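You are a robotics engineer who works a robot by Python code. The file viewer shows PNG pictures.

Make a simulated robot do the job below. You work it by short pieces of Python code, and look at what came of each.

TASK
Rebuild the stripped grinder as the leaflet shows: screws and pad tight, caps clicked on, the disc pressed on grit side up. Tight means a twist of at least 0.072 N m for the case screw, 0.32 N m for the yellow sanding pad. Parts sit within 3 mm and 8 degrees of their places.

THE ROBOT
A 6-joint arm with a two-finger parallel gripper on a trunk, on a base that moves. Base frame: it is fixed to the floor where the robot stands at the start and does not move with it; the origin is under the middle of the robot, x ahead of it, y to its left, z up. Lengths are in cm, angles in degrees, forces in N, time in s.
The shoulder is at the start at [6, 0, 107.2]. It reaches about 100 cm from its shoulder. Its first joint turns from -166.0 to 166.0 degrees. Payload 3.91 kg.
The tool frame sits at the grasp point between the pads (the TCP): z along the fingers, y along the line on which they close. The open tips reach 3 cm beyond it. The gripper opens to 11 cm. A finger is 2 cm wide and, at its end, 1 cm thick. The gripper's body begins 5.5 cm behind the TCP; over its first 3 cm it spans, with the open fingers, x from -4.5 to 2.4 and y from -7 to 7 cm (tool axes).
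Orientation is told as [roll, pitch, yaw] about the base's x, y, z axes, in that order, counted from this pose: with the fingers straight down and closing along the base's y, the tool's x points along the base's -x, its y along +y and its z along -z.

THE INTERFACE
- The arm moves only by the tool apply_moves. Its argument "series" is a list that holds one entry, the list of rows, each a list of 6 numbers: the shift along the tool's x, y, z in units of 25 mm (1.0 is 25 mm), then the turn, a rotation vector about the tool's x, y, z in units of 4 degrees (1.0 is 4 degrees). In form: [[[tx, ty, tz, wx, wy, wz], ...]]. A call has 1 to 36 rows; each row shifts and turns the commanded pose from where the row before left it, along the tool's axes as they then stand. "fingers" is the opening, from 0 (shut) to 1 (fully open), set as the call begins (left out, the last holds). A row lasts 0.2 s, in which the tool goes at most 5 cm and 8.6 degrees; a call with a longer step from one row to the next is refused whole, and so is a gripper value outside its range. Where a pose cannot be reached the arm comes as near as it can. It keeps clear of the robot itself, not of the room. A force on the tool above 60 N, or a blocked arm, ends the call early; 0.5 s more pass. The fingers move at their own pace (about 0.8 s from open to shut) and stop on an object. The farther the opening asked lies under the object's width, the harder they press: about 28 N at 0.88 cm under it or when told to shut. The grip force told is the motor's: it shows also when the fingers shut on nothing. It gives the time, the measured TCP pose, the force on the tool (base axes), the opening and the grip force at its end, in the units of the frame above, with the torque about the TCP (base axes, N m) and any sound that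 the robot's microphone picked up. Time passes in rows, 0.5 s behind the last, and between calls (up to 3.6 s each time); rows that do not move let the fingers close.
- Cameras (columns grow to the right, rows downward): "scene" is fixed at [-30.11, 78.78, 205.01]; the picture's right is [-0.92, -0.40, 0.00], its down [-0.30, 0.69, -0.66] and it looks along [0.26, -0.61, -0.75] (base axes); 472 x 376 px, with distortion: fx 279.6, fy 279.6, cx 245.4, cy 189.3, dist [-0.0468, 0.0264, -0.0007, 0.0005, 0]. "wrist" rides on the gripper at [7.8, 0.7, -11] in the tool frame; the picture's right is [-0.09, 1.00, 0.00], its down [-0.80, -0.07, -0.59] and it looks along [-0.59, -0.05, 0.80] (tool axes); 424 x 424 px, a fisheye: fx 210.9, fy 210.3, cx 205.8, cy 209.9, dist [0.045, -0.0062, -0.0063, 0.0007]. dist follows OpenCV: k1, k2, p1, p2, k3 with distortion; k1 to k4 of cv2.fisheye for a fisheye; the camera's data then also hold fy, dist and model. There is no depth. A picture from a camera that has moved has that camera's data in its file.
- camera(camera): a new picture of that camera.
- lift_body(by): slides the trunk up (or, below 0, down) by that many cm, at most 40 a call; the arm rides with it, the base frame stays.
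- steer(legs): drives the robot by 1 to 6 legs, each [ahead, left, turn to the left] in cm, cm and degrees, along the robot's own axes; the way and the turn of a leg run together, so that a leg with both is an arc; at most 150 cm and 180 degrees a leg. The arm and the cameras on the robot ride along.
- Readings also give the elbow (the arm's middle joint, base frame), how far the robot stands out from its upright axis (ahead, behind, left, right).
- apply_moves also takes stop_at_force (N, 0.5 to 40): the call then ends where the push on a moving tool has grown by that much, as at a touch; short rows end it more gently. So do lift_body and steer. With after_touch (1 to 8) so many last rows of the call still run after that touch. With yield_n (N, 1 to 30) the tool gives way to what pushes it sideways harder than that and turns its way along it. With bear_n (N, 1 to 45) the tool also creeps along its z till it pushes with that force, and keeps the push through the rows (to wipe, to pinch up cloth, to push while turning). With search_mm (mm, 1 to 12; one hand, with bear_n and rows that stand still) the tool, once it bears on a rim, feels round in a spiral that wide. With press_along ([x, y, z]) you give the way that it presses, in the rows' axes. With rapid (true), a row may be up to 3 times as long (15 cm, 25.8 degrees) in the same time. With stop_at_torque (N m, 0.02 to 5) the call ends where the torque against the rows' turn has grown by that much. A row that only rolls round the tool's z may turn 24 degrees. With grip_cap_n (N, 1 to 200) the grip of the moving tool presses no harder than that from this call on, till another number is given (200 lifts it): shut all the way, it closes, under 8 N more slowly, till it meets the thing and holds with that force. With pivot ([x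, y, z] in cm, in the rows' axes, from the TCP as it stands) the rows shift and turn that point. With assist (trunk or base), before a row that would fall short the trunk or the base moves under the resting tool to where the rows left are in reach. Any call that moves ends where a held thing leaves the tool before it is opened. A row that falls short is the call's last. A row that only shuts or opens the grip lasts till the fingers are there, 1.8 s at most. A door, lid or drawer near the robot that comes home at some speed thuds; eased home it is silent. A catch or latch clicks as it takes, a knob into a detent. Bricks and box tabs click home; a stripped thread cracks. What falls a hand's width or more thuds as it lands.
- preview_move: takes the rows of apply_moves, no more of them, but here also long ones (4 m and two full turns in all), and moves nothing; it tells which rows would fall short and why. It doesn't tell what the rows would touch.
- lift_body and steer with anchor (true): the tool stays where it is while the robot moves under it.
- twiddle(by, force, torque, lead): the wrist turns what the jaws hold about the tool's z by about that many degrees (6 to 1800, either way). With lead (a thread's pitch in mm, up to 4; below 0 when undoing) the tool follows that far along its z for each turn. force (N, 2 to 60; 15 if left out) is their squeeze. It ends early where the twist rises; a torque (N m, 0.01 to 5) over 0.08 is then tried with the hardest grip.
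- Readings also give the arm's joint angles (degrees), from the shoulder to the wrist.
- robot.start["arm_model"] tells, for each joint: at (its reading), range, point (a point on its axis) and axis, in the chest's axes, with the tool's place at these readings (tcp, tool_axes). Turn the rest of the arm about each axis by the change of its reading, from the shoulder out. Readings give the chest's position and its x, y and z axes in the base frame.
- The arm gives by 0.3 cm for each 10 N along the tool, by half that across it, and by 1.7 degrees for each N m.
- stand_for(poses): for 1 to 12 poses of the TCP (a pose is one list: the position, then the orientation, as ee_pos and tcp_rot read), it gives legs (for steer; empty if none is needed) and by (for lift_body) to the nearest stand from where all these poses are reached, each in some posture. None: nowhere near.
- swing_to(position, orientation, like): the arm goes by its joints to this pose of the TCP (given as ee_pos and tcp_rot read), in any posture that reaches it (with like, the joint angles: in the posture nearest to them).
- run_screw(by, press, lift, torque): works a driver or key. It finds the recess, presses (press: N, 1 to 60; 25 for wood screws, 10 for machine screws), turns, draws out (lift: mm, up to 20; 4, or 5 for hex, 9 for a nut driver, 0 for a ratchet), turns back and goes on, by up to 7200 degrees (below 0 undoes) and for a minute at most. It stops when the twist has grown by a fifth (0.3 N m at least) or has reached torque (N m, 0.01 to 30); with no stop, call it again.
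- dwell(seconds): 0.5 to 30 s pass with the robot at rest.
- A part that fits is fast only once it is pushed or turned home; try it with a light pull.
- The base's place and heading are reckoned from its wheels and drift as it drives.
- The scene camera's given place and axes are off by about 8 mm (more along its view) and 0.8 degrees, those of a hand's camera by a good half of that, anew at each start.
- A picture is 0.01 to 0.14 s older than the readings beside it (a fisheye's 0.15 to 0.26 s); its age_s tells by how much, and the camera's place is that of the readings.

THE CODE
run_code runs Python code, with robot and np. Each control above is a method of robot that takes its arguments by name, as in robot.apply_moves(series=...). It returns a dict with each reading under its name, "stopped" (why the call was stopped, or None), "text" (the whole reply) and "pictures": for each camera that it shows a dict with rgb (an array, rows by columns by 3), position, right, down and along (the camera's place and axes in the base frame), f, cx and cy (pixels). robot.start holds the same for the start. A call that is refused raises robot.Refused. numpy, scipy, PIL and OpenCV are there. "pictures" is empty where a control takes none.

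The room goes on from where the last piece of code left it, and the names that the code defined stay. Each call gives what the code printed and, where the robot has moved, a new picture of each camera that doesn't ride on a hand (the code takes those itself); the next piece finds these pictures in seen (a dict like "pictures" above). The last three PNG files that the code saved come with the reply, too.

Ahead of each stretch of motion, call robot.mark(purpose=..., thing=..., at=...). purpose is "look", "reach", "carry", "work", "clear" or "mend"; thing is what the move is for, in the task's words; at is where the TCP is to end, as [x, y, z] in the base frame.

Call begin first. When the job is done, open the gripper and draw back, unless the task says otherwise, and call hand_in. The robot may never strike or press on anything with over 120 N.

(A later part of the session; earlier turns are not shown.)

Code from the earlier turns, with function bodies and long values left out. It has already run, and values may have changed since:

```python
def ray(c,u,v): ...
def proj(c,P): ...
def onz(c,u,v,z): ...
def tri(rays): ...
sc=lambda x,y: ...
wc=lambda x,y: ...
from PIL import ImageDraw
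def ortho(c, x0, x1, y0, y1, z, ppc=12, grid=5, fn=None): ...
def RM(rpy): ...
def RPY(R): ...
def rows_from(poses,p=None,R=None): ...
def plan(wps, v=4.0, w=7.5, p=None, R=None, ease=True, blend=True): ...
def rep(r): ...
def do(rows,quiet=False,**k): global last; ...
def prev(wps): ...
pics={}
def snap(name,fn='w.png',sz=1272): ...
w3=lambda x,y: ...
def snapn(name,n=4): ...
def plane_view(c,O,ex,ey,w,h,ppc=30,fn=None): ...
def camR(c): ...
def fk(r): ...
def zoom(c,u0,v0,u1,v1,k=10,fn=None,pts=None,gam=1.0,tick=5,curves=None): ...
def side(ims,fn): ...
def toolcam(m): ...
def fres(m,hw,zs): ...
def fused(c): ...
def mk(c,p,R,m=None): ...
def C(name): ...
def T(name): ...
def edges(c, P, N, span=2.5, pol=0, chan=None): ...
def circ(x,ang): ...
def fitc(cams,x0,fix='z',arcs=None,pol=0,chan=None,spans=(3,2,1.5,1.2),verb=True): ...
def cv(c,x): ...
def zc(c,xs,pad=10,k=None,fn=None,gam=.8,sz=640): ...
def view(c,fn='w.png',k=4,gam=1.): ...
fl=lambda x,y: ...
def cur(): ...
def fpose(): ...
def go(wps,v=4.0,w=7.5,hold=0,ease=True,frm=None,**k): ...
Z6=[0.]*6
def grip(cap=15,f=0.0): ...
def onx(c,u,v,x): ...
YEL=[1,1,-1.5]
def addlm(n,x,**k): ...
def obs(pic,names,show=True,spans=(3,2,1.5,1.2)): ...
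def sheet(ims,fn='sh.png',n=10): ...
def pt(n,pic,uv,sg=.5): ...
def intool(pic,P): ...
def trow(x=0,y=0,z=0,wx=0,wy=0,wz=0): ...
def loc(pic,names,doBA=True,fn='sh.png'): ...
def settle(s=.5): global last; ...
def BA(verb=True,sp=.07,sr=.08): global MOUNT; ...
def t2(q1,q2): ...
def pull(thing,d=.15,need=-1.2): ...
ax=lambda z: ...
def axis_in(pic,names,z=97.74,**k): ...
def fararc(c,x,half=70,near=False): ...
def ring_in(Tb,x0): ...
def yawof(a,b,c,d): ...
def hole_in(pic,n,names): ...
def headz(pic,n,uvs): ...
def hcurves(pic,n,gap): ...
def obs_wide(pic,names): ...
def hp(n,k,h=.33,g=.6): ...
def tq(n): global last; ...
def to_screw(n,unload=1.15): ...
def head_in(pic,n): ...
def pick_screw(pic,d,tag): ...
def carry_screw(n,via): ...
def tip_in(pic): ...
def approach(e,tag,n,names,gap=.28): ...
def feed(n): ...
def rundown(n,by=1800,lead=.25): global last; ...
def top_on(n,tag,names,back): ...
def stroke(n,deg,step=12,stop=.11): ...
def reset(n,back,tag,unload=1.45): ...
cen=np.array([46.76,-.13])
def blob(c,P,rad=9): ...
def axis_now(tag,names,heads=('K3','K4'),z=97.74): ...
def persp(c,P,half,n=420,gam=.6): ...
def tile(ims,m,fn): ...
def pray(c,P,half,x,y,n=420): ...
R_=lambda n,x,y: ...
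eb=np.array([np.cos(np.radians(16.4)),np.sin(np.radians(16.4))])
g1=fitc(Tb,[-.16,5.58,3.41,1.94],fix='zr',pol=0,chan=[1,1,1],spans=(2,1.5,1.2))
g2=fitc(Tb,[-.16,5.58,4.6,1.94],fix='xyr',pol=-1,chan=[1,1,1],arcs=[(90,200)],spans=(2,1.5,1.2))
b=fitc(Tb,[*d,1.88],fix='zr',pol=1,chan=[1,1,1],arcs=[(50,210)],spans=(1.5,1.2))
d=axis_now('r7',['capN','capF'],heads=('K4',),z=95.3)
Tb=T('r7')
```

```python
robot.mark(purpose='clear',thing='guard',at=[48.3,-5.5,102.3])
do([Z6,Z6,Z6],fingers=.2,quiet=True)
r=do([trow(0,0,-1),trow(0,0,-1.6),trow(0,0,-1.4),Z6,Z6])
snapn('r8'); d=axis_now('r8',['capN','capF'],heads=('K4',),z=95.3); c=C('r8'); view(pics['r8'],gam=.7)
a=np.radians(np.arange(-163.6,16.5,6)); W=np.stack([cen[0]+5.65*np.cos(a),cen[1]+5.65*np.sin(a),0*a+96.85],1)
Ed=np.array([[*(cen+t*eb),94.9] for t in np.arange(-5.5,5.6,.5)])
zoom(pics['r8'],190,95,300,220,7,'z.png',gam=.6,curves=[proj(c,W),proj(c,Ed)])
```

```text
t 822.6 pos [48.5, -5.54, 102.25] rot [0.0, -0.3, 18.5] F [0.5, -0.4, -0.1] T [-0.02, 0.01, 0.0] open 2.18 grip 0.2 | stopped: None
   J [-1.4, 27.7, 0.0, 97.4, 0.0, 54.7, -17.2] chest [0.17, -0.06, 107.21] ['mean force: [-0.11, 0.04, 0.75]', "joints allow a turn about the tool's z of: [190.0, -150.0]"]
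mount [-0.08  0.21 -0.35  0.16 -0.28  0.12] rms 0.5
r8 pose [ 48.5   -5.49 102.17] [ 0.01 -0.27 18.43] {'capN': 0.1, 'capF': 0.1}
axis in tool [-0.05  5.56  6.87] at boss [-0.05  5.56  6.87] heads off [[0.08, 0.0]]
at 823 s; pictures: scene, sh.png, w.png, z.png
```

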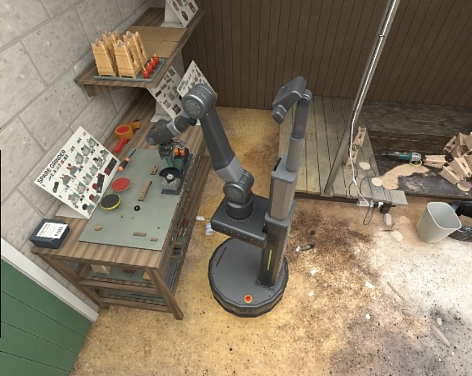

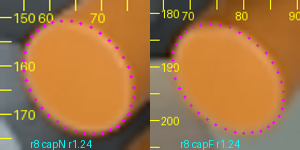

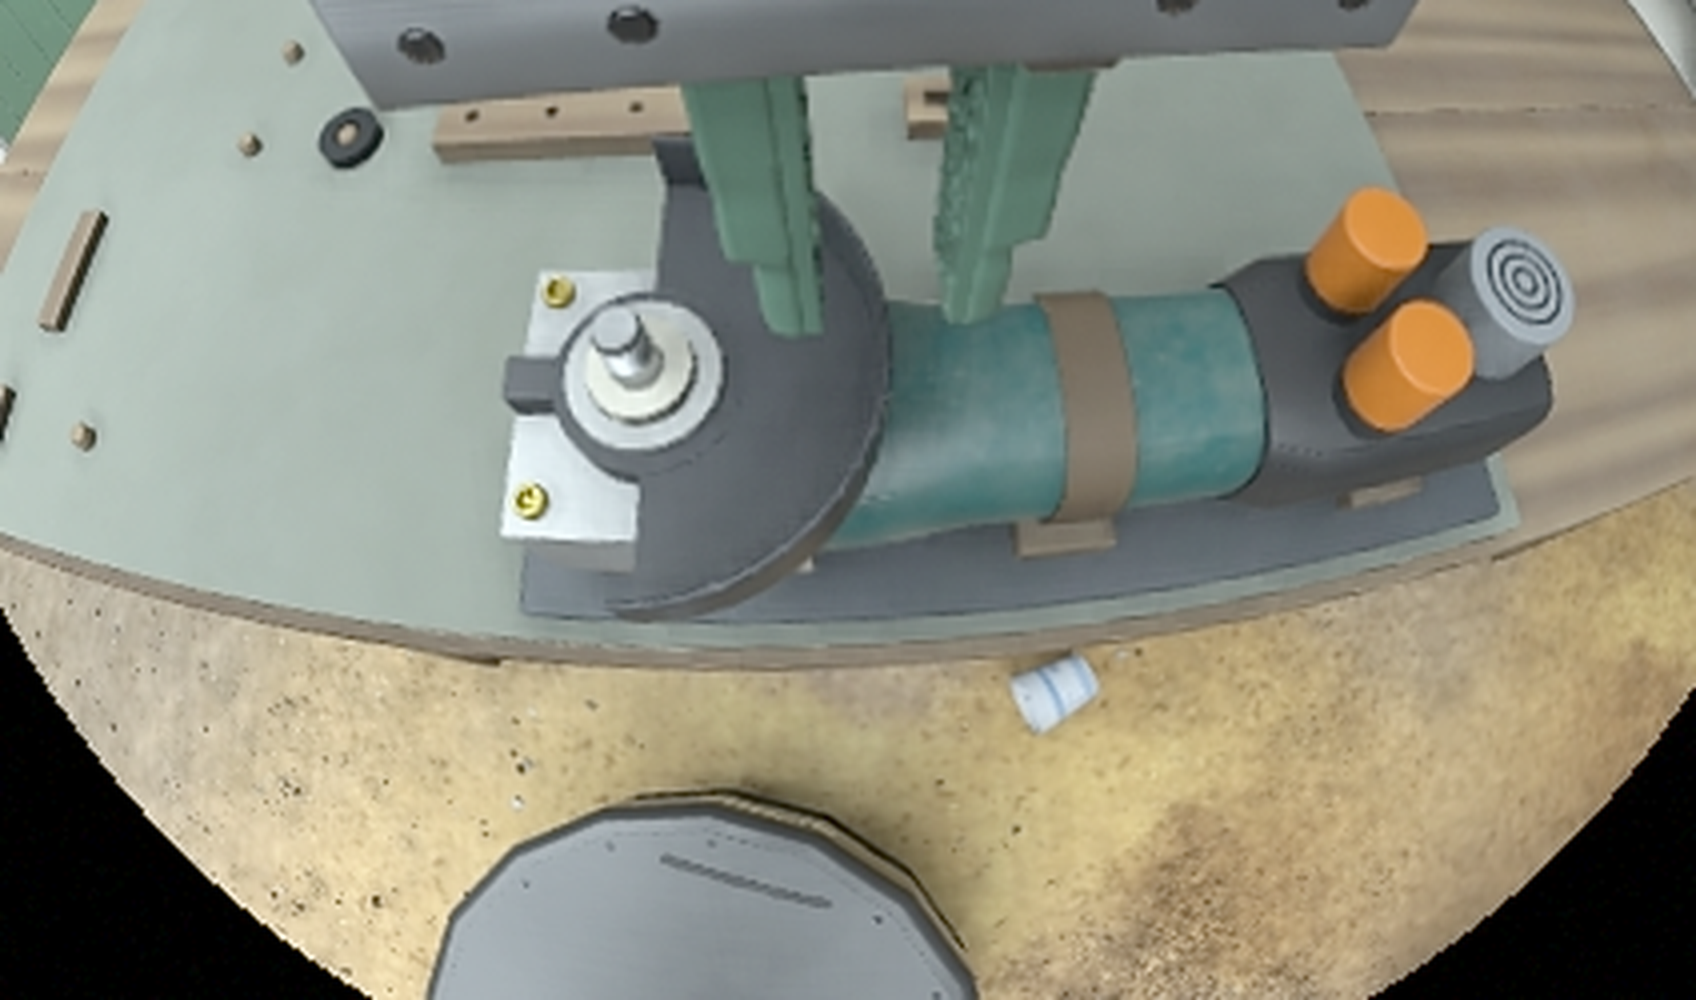

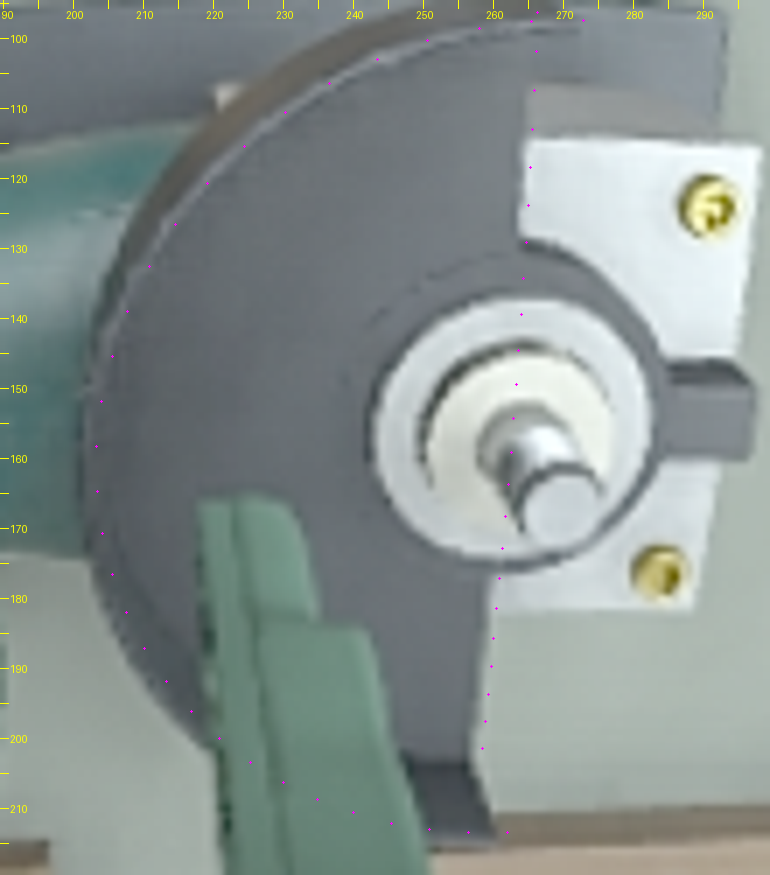

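```python
f0=np.array([55.65,20.2]); p,R=fpose()
robot.mark(purpose='reach',thing='flange',at=[f0[0],f0[1],92.6])
go([((51.5,5,102.4),(0,0,17)),((55.3,18.5,98),(0,0,16.4)),((f0[0],f0[1],92.7),(0,0,16.4))],v=3.5,hold=2,fingers=.40)
snapn('s1'); view(pics['s1'],gam=.7); c=C('s1')
fo=fitc([C('n1'),C('m2'),C('r1'),C('r3'),c],[55.65,20.2,87.7,1.5],fix='',pol=1,chan=[1,1,1],arcs=[[(-40,110)],[(-20,120)],[(170,300)],[(170,300)],[(-80,110)]],spans=(2,1.5,1.2))
fb=fitc(c,[fo[0],fo[1],fo[2],.63],fix='z',pol=1,chan=[1,1,1],arcs=[(-70,100)],spans=(1.5,1.2))
lo=fitc(c,[fo[0],fo[1],86.87,fo[3]],fix='xyr',arcs=[(150,245)],pol=1,chan=[1,1,1],spans=(2,1.5,1.2))
zc(c,[fo,fb,lo],pad=5,fn='z.png',sz=600,gam=.5); print(intool('s1',fo))
```

```text
t 826.1 pos [55.44, 20.27, 92.75] rot [-0.1, 0.2, 16.2] F [-0.7, -0.6, 0.5] T [-0.01, 0.02, 0.0] open 4.39 grip 0.0 | stopped: None
   J [-29.4, 47.3, 0.0, 82.2, -0.1, 50.6, 13.2] chest [0.11, -0.01, 107.13] ['mean force: [0.23, 0.1, -0.25]', "joints allow a turn about the tool's z of: [160.0, -180.0]"]
circle [55.681, 20.16, 87.954, 1.442] med res px 0.22
circle [55.749, 20.193, 87.954, 0.578] med res px 0.03
circle [55.681, 20.16, 87.136, 1.442] med res px 0.12
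[-0.19 -0.14  4.71]
at 826 s; pictures: scene, w.png, z.png
```

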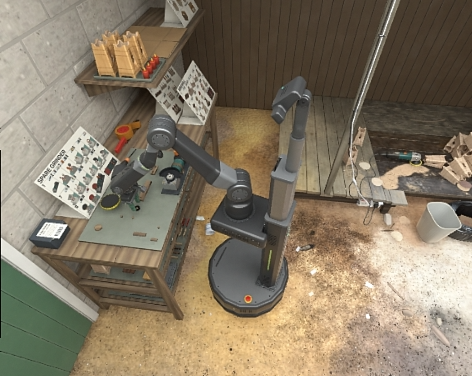

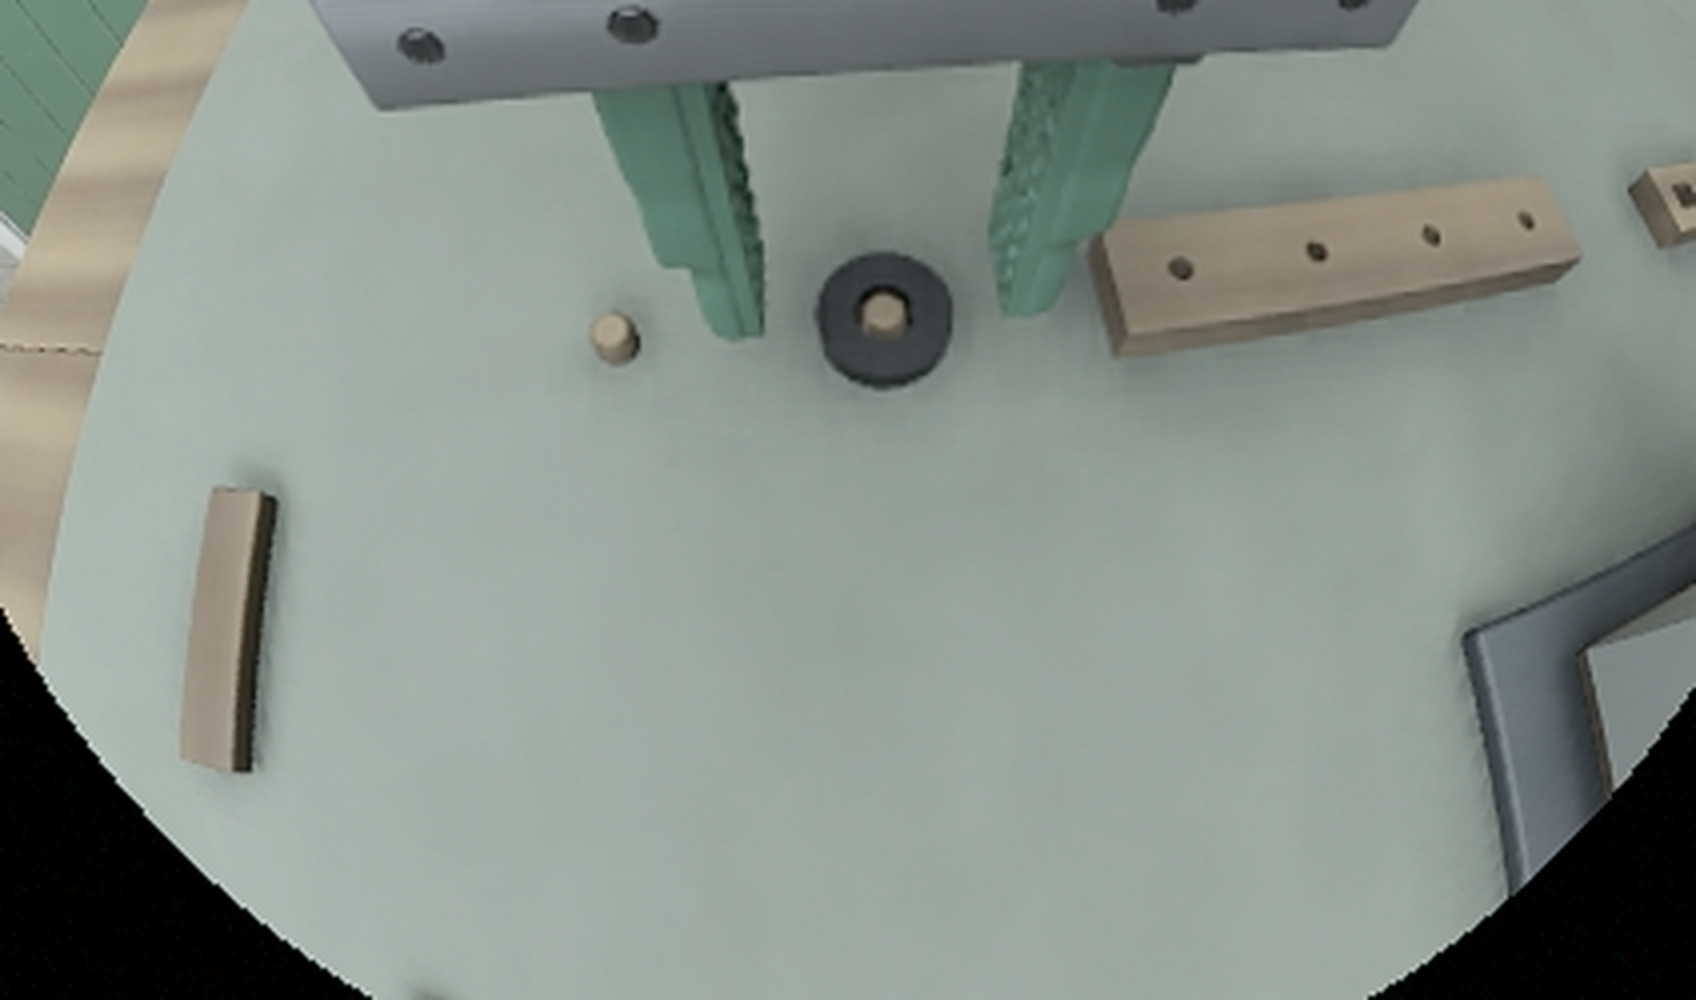

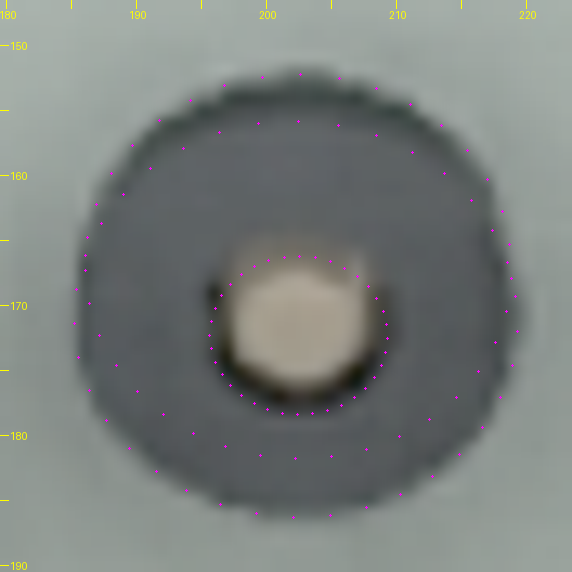

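```python
robot.mark(purpose='reach',thing='flange',at=[55.7,20.17,90.5])
r=do([trow(-.25,-.10,.85),trow(0,0,.75),trow(0,0,.55),Z6],quiet=True)
r=grip(15)
snapn('s2'); Tb=T('s2'); print(C('s2')['pose'][0])
robot.mark(purpose='carry',thing='flange',at=[cen[0],cen[1],102])
p=cur()[0]
go([((p[0],p[1],93.5),(0,0,16.4)),((54.3,16.5,100.5),(0,0,16.4)),((50,6.5,103.5),(0,0,16.4)),((cen[0]+.2,cen[1]+.5,103.3),(0,0,16.4)),((cen[0],cen[1],102.1),(0,0,16.4))],v=3.2,hold=2)
snapn('s3'); view(pics['s3'],gam=.7); d=axis_now('s3',['capN','capF'],heads=('K4',))
side([zoom(pics[n],180,150,226,200,12,gam=.5) for n in ('s2','s3')],'z.png')
```

```text
t 828.3 pos [55.65, 20.23, 90.64] rot [-0.1, 0.2, 16.2] F [-0.2, 1.0, -0.1] T [0.0, -0.02, 0.02] open 2.87 grip 13.3 | stopped: None
   J [-29.2, 49.6, 0.0, 81.9, -0.2, 48.7, 13.1] chest [0.13, -0.01, 107.12] ['mean force: [0.18, 0.29, 0.35]', "joints allow a turn about the tool's z of: [160.0, -180.0]"]
[55.67 20.27 90.63]
t 831.7 pos [46.84, -0.36, 102.09] rot [0.3, 0.0, 16.7] F [0.3, 0.5, 0.0] T [0.0, 0.0, -0.02] open 2.87 grip 13.3 | stopped: None
   J [-8.5, 26.0, 0.0, 100.6, 0.4, 53.4, -8.5] chest [0.06, 0.06, 107.15] ['mean force: [-0.08, 0.2, -0.66]', "joints allow a turn about the tool's z of: [180.0, -160.0]"]
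mount [-0.08  0.21 -0.35  0.16 -0.28  0.12] rms 0.5
s3 pose [ 46.83  -0.39 102.04] [ 0.33  0.04 16.62] {'capN': 0.0, 'capF': 0.1}
axis in tool [-0.02  0.28  4.3 ] at boss [-0.02  0.27  6.74] heads off [[0.02, 0.09]]
at 832 s; pictures: scene, w.png, sh.png, z.png
```

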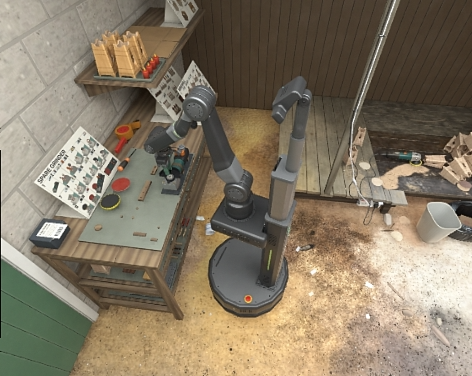

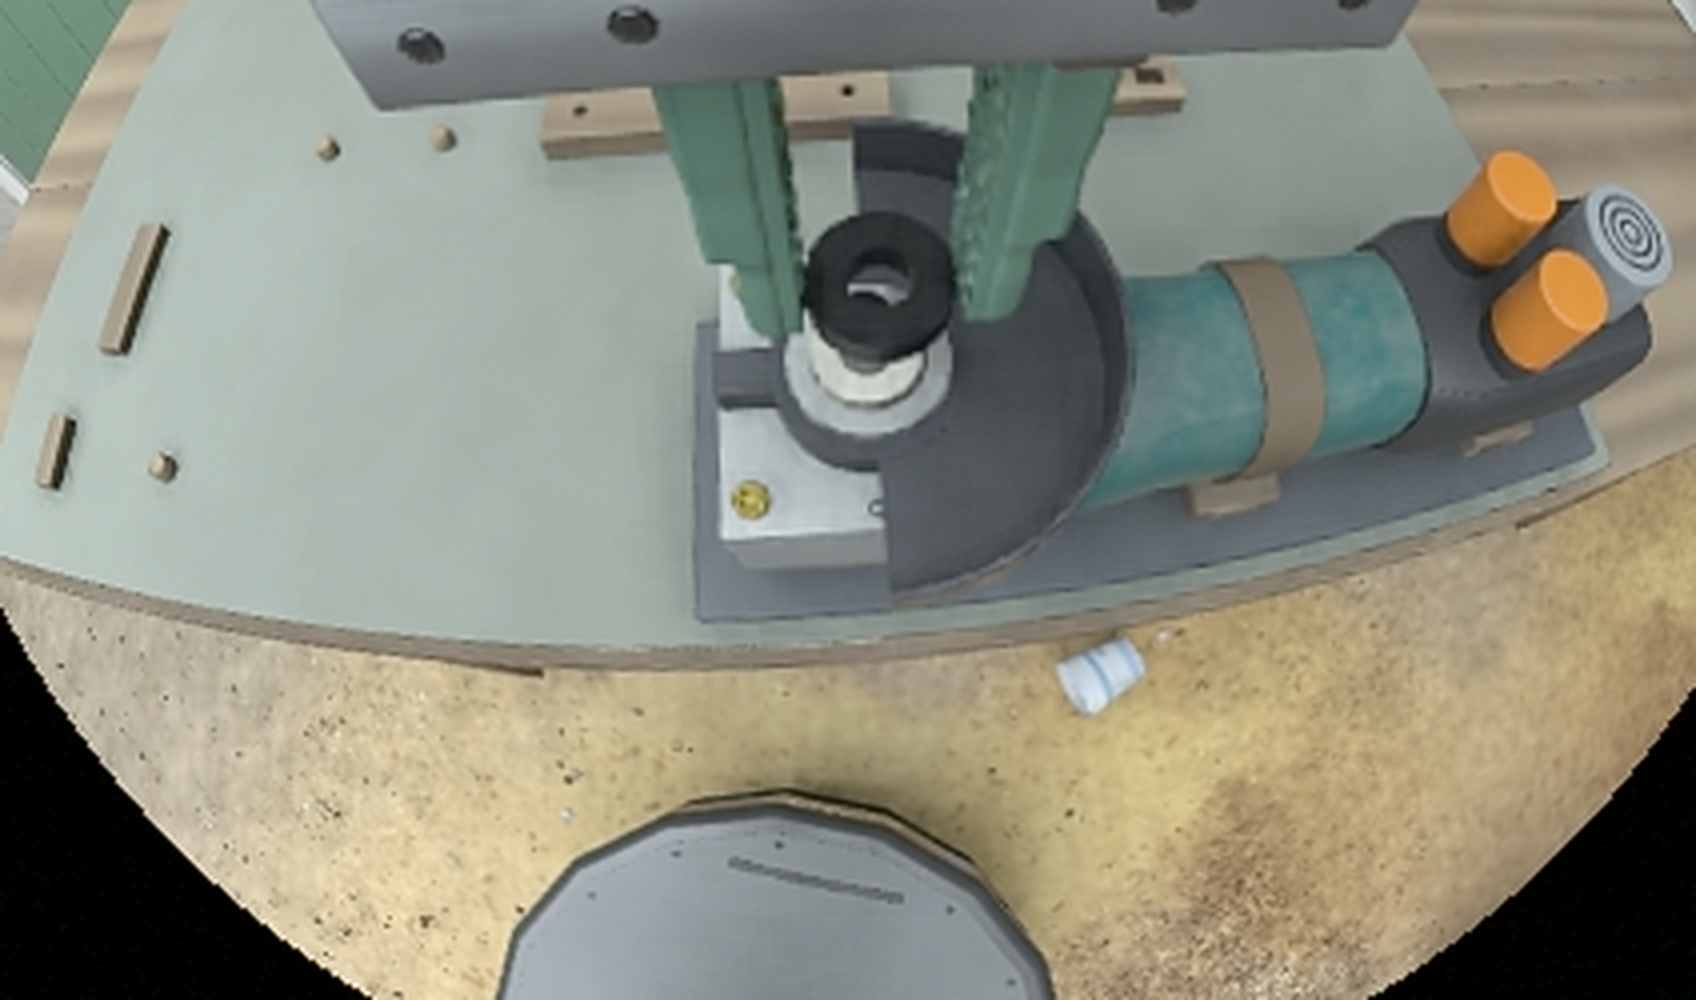

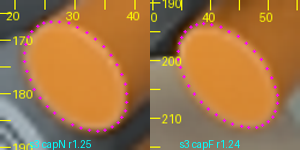

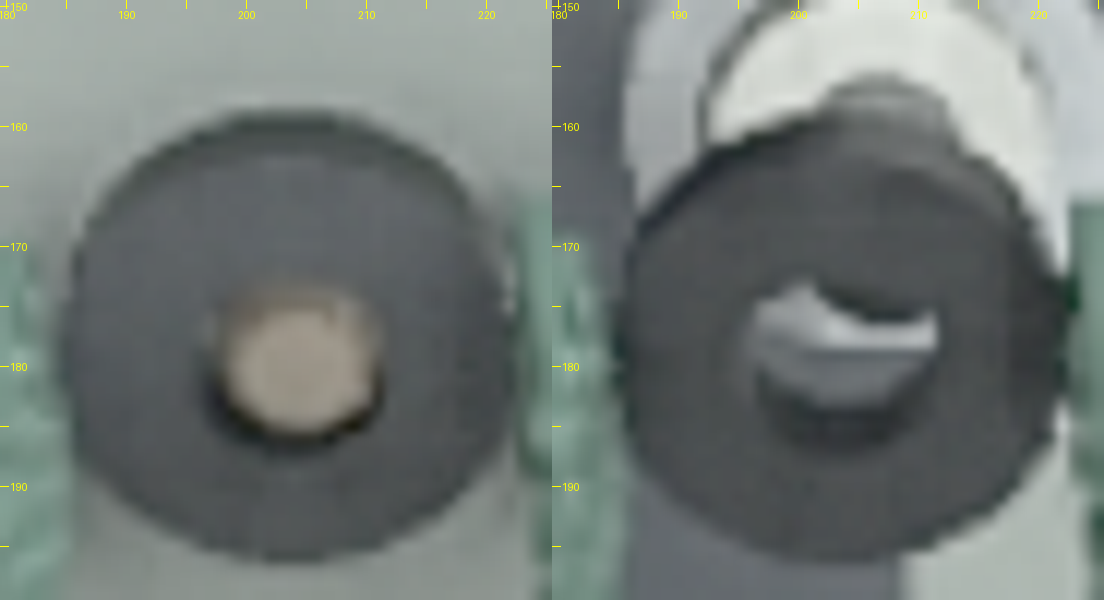

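```python
T2=T('s2')
ff=fitc(T2,[0,0,2.95,1.49],fix='zr',pol=1,chan=[1,1,1],arcs=[(125,235)],spans=(1.5,1.2))
fb=fitc(T2,[0,0,2.95,.63],fix='z',pol=1,chan=[1,1,1],arcs=[(90,270)],spans=(1.5,1.2))
lo=fitc(T2,[ff[0],ff[1],3.7,1.49],fix='xyr',pol=1,chan=[1,1,1],arcs=[(-45,45)],spans=(1.5,1.2))
zc(T('s3'),[ff,lo,[ff[0],ff[1],ff[2],.63]],pad=5,fn='z.png',gam=.5)
e=d-np.array([ff[0],ff[1],lo[2]]); print(e)
do([trow(e[0]*.8,e[1]*.8,.2),trow(0,0,.12),Z6,Z6],quiet=True)
snapn('s4'); d=axis_now('s4',['capN','capF'],heads=('K4',)); e=d-np.array([ff[0],ff[1],lo[2]]); print(e)
```

```text
circle [-0.092, -0.001, 2.95, 1.49] med res px 0.06
circle [-0.098, 0.013, 2.95, 0.636] med res px 0.20
circle [-0.092, -0.001, 3.78, 1.49] med res px 0.08
[0.07 0.28 0.52]
mount [-0.09  0.21 -0.35  0.16 -0.28  0.12] rms 0.5
s4 pose [ 46.76  -0.2  101.69] [ 0.35  0.   16.67] {'capN': 0.0, 'capF': 0.1}
axis in tool [-0.03  0.01  3.95] at boss [-0.03 -0.01  6.39] heads off [[0.03, 0.03]]
[0.07 0.01 0.17]
at 833 s; pictures: scene, z.png, sh.png
```

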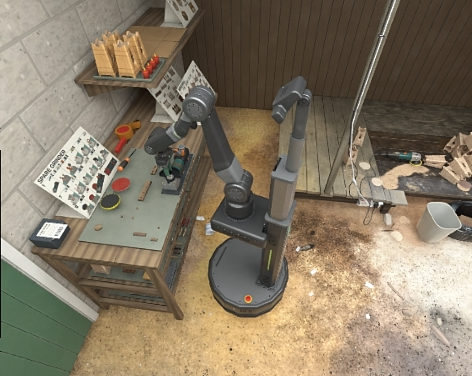

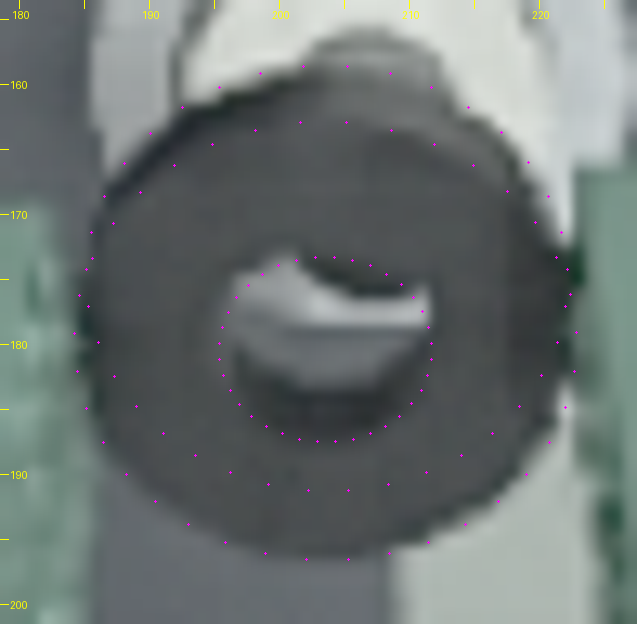

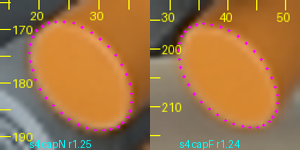

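```python
robot.mark(purpose='carry',thing='flange',at=[cen[0],cen[1],99.6])
r=do([trow(.03,0,.2)]+[trow(0,0,.28)]*6+[trow(0,0,.13)]*6,stop_at_force=4)
snapn('s5'); d=axis_now('s5',['capN','capF'],heads=('K4',)); view(pics['s5'],gam=.7)
```

```text
t 835.6 pos [46.77, -0.09, 99.38] rot [0.3, 0.0, 16.7] F [0.1, -0.8, 0.0] T [0.0, -0.02, -0.01] open 2.87 grip 13.3 | stopped: stopped in row 13: the force on the tool changed by as much as was asked; the commanded pose now lies on the row's line, as far along as the tool got
   J [-8.8, 28.7, 0.0, 102.2, 0.4, 49.1, -8.2] chest [0.06, 0.06, 107.14] ["joints allow a turn about the tool's z of: [180.0, -160.0]", "stopped in row 13: the force on the tool changed by as much as was asked; the commanded pose now lies on the row's line, as far along as the tool got"]
mount [-0.08  0.21 -0.36  0.16 -0.28  0.12] rms 0.49
s5 pose [46.72 -0.1  99.36] [ 0.33  0.04 16.67] {'capN': 0.0, 'capF': 0.1}
axis in tool [-0.03  0.    1.62] at boss [-0.03 -0.01  4.06] heads off [[0.0, 0.1]]
at 836 s; pictures: scene, sh.png, w.png
```

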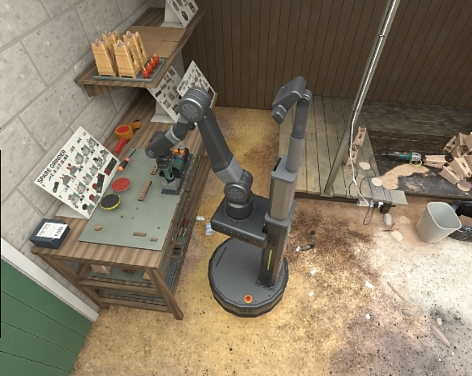

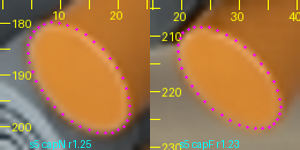

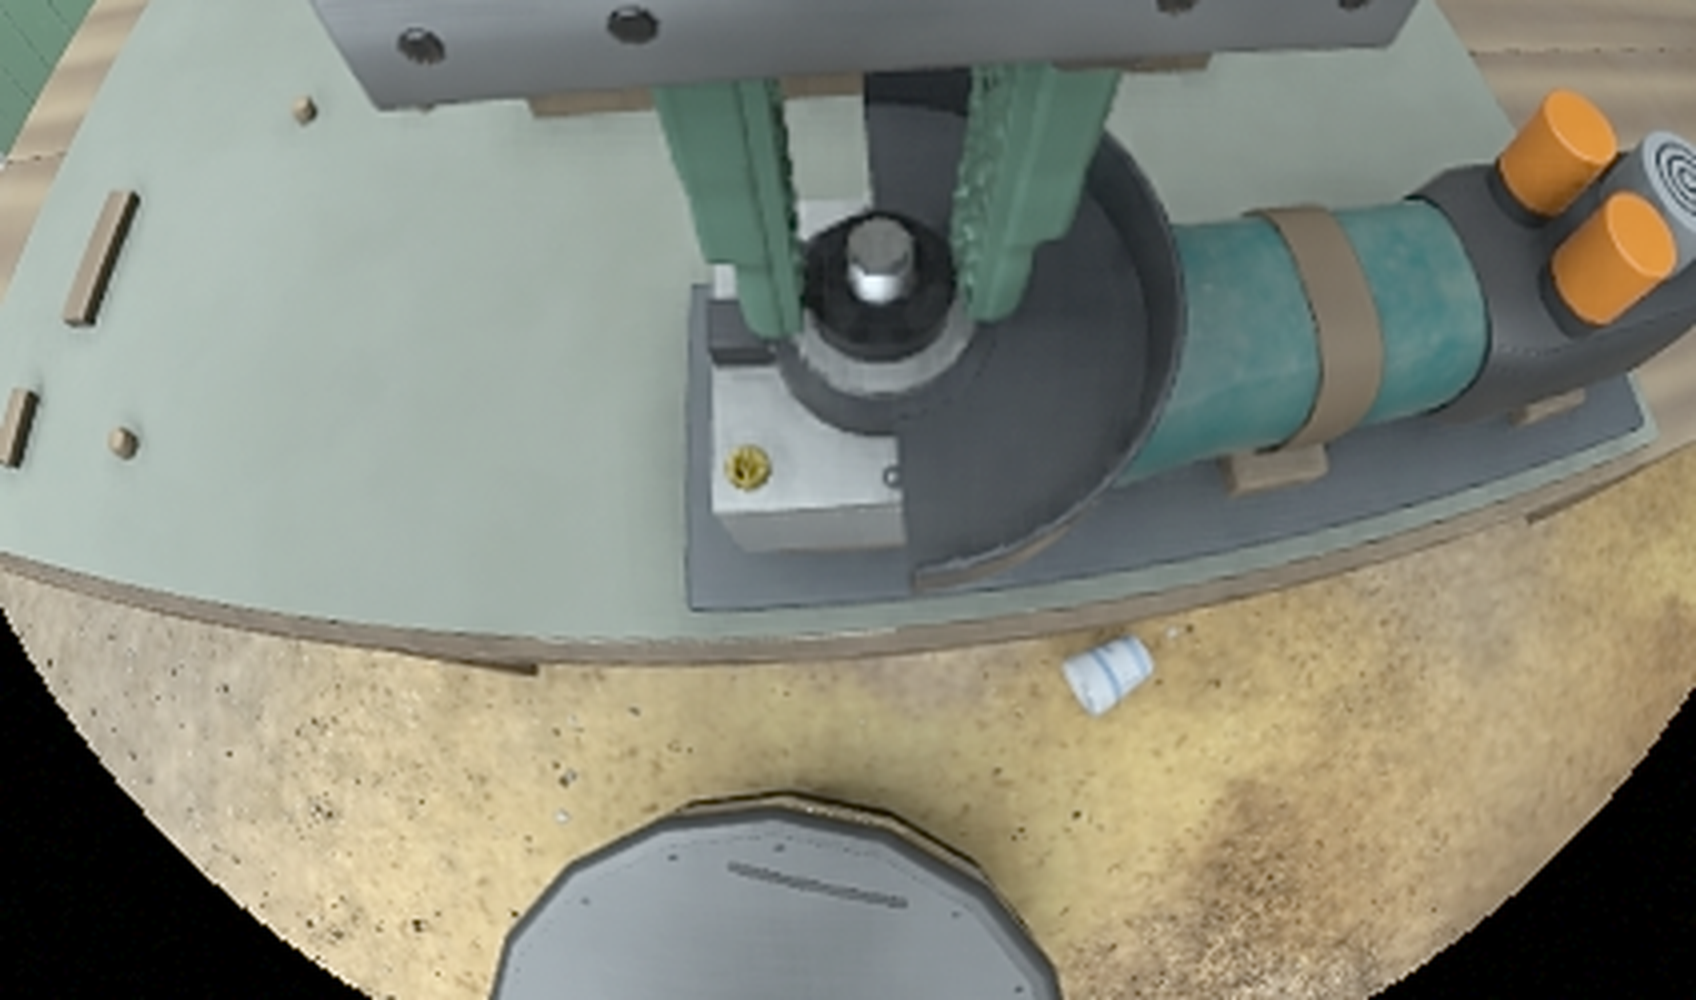

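```python
robot.mark(purpose='clear',thing='flange',at=[cen[0],cen[1],99.5])
r=do([trow(0,0,-.1),Z6,Z6,Z6],fingers=.4)
snapn('s6')
pa=fitc([C('r1'),C('r3'),C('a2')],[70.2,23.3,90.3,4.7],fix='',pol=1,chan=YEL,spans=(6,4,2,1.5))
side([zc(C(n),[pa],pad=10,sz=520) for n in ('r1','r3','a2')],'z.png')
ims=[]
for n in ['r2','p1','d5','q1','c3','a1','i1','p2']:
    im=persp(C(n),[pa[0],pa[1],89],7); ImageDraw.Draw(im).text((4,4),n+str(np.round(C(n)['position'])),fill=(255,255,0)); ims.append(im)
tile(ims,4,'g.png')
```

```text
t 836.9 pos [46.76, -0.13, 99.4] rot [0.3, 0.1, 16.7] F [-0.2, 0.1, 0.1] T [-0.02, -0.02, 0.0] open 4.44 grip 0.1 | stopped: None
   J [-8.8, 28.7, 0.0, 102.2, 0.4, 49.2, -8.2] chest [0.06, 0.06, 107.15] ['mean force: [-0.07, -0.05, -0.25]', "joints allow a turn about the tool's z of: [180.0, -160.0]"]
circle [69.836, 23.258, 90.15, 4.785] med res px 0.19
at 837 s; pictures: scene, z.png, g.png
```

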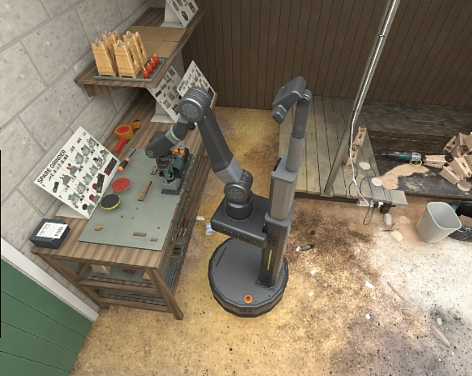

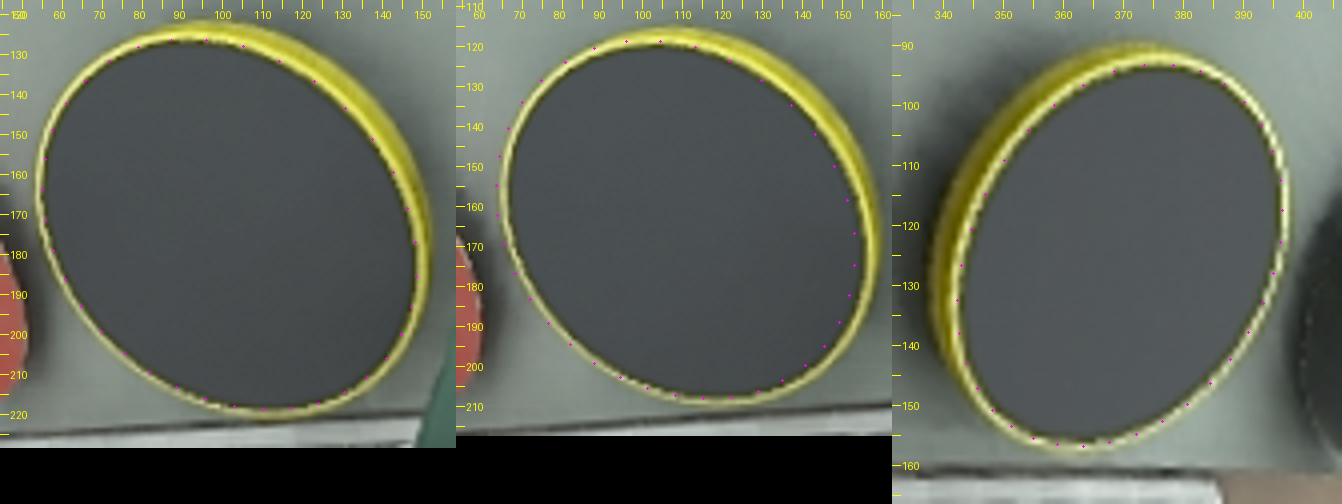

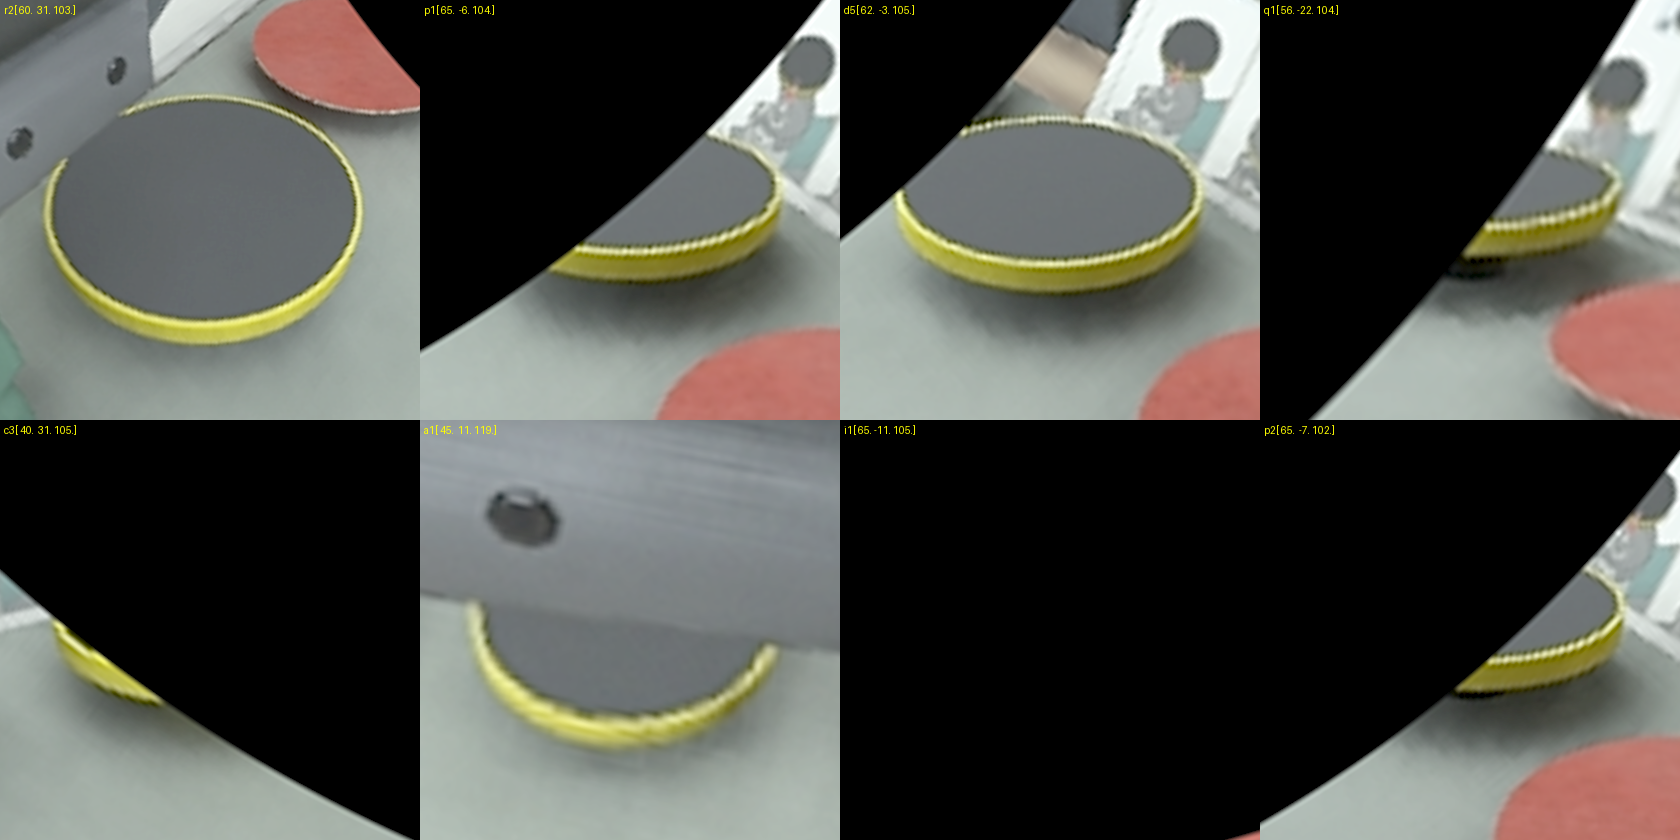

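```python
robot.mark(purpose='reach',thing='sanding pad',at=[pa[0],pa[1],94.6])
p,R=fpose()
do([trow(0,0,-1.0),trow(0,0,-1.7)],quiet=True)
go([((52,5,103),(0,0,16.4)),((66.5,20,100),(0,0,16.4)),((pa[0],pa[1],94.9),(0,0,16.4))],v=3.5,hold=2,fingers=1.0,frm=(p+[0,0,2.7],R))
snapn('t1'); view(pics['t1'],gam=.7); c=C('t1')
pb=fitc([C('r1'),C('a2'),C('d5'),c],pa,fix='',pol=1,chan=YEL,arcs=[[(0,360)],[(0,360)],[(-150,60)],[(130,260),(-50,70)]],spans=(4,2,1.5))
Tb=T('t1'); d=intool('t1',pb); pt1=fitc(Tb,[*d,pb[3]],fix='zr',pol=1,chan=YEL,arcs=[(-60,60),(125,235)],spans=(4,2,1.5))
zc(Tb,[pt1],pad=10,fn='z.png',sz=800); print(d)
```

```text
t 841.6 pos [69.79, 23.13, 95.34] rot [-0.3, -0.3, 16.3] F [0.1, 0.5, 0.2] T [0.0, -0.01, 0.01] open 11.01 grip 0.1 | stopped: None
   J [-25.6, 60.5, 0.0, 49.2, -0.2, 69.8, 9.4] chest [0.21, 0.09, 107.14] ['mean force: [0.19, 0.07, 0.07]', "joints allow a turn about the tool's z of: [160.0, -180.0]"]
circle [69.846, 23.252, 90.138, 4.788] med res px 0.22
circle [-0.129, 0.171, 5.077, 4.788] med res px 0.12
[-0.03  0.1   5.08]
at 842 s; pictures: scene, w.png, z.png
```

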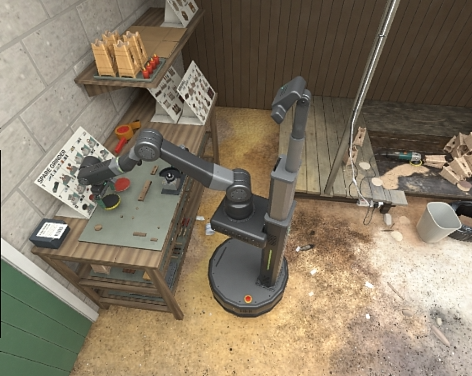

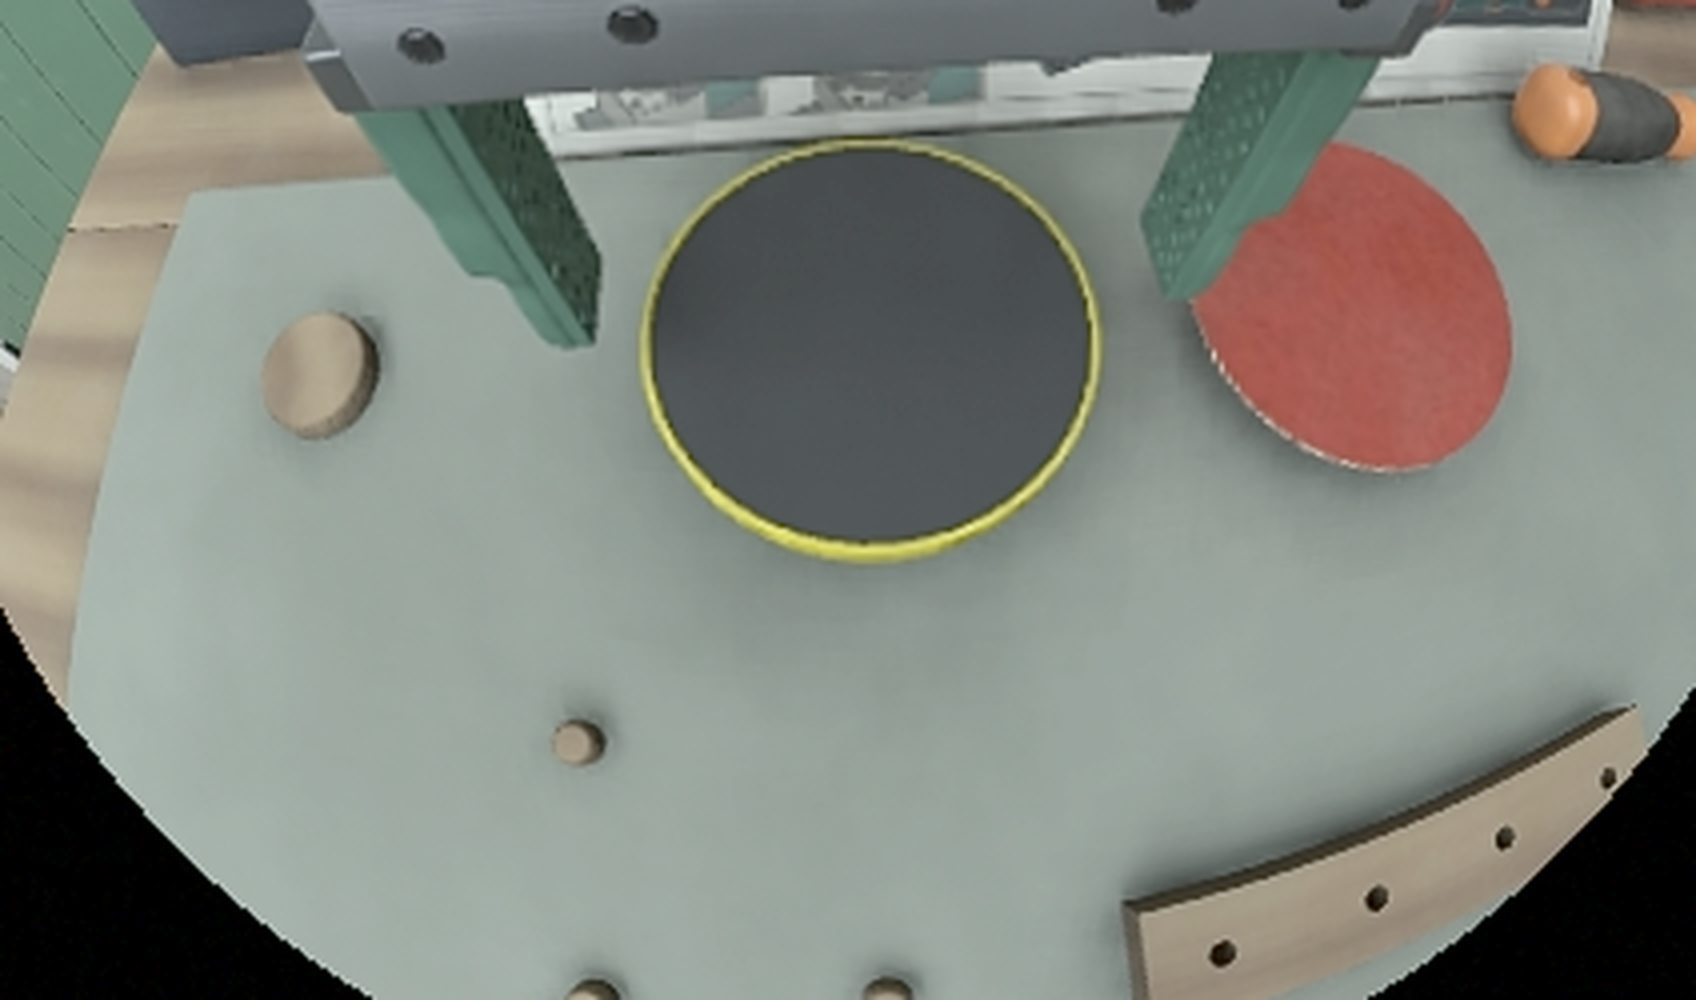

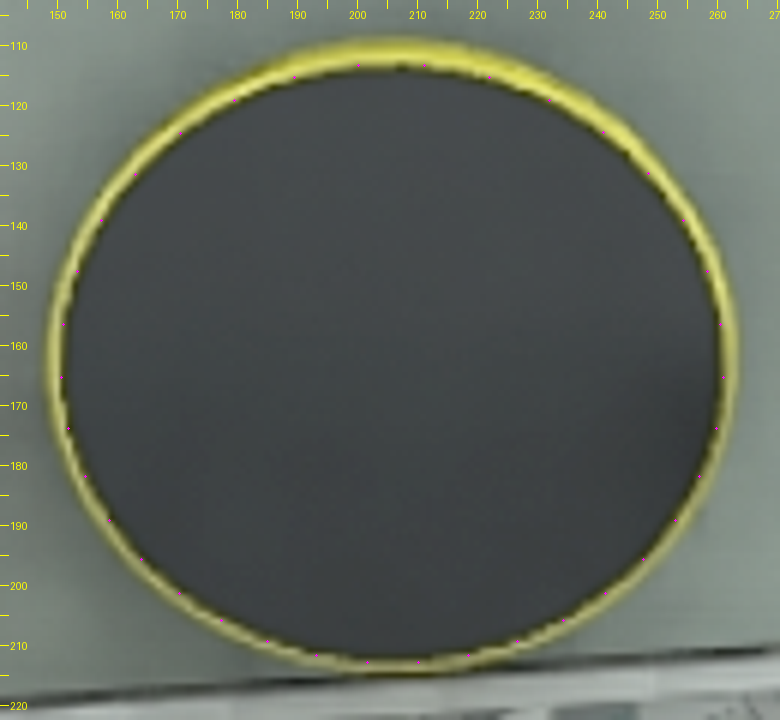

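```python
robot.mark(purpose='reach',thing='sanding pad',at=[pa[0],pa[1],92.15])
r=do([trow(-.14,.17,.9),trow(0,0,.9),trow(0,0,.8),trow(0,0,.5),Z6,Z6])
snapn('t2'); Tb=T('t2'); zt=C('t2')['pose'][0][2]-90.14
def padfit(tag,zt,fix='zr',x0=(0,0)):
    return fitc(T(tag),[x0[0],x0[1],zt,4.788],fix=fix,pol=1,chan=YEL,arcs=[(-65,65),(115,245)],spans=(4,2,1.5))
pt1=padfit('t2',zt); padfit('t2',zt,'r'); zc(Tb,[pt1],pad=10,fn='z.png',sz=800)
```

```text
t 843.2 pos [69.91, 23.29, 92.01] rot [-0.3, -0.3, 16.3] F [0.4, 0.4, 0.3] T [0.03, 0.03, -0.01] open 11.01 grip 0.0 | stopped: None
   J [-25.6, 63.1, 0.0, 49.4, -0.2, 67.1, 9.5] chest [0.22, 0.09, 107.14] ['mean force: [0.23, 0.31, -0.17]', "joints allow a turn about the tool's z of: [160.0, -180.0]"]
circle [0.129, 0.188, 1.904, 4.788] med res px 0.14
circle [0.117, 0.187, 1.964, 4.788] med res px 0.08
at 843 s; pictures: scene, z.png
```

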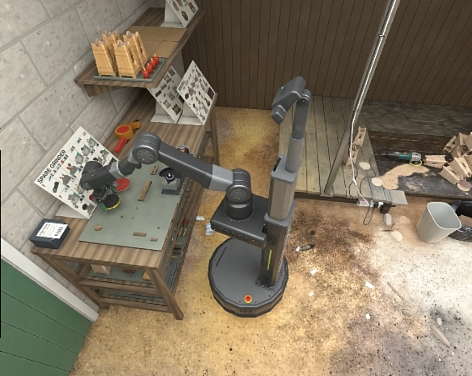

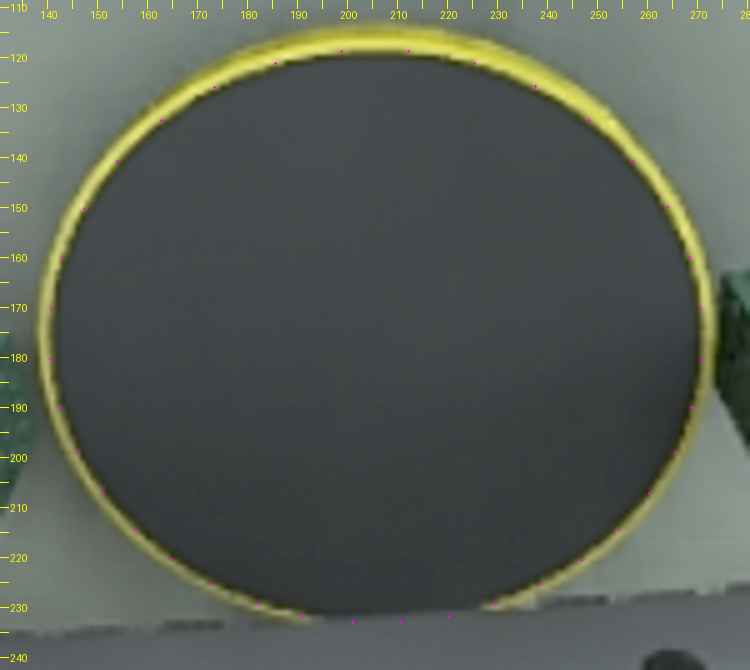

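```python
do([trow(.09,.17,0),Z6,Z6],quiet=True)
snapn('t3'); pt1=padfit('t3',1.96,'r')
```

```text
circle [0.019, -0.017, 1.939, 4.788] med res px 0.08
at 844 s; pictures: scene
```

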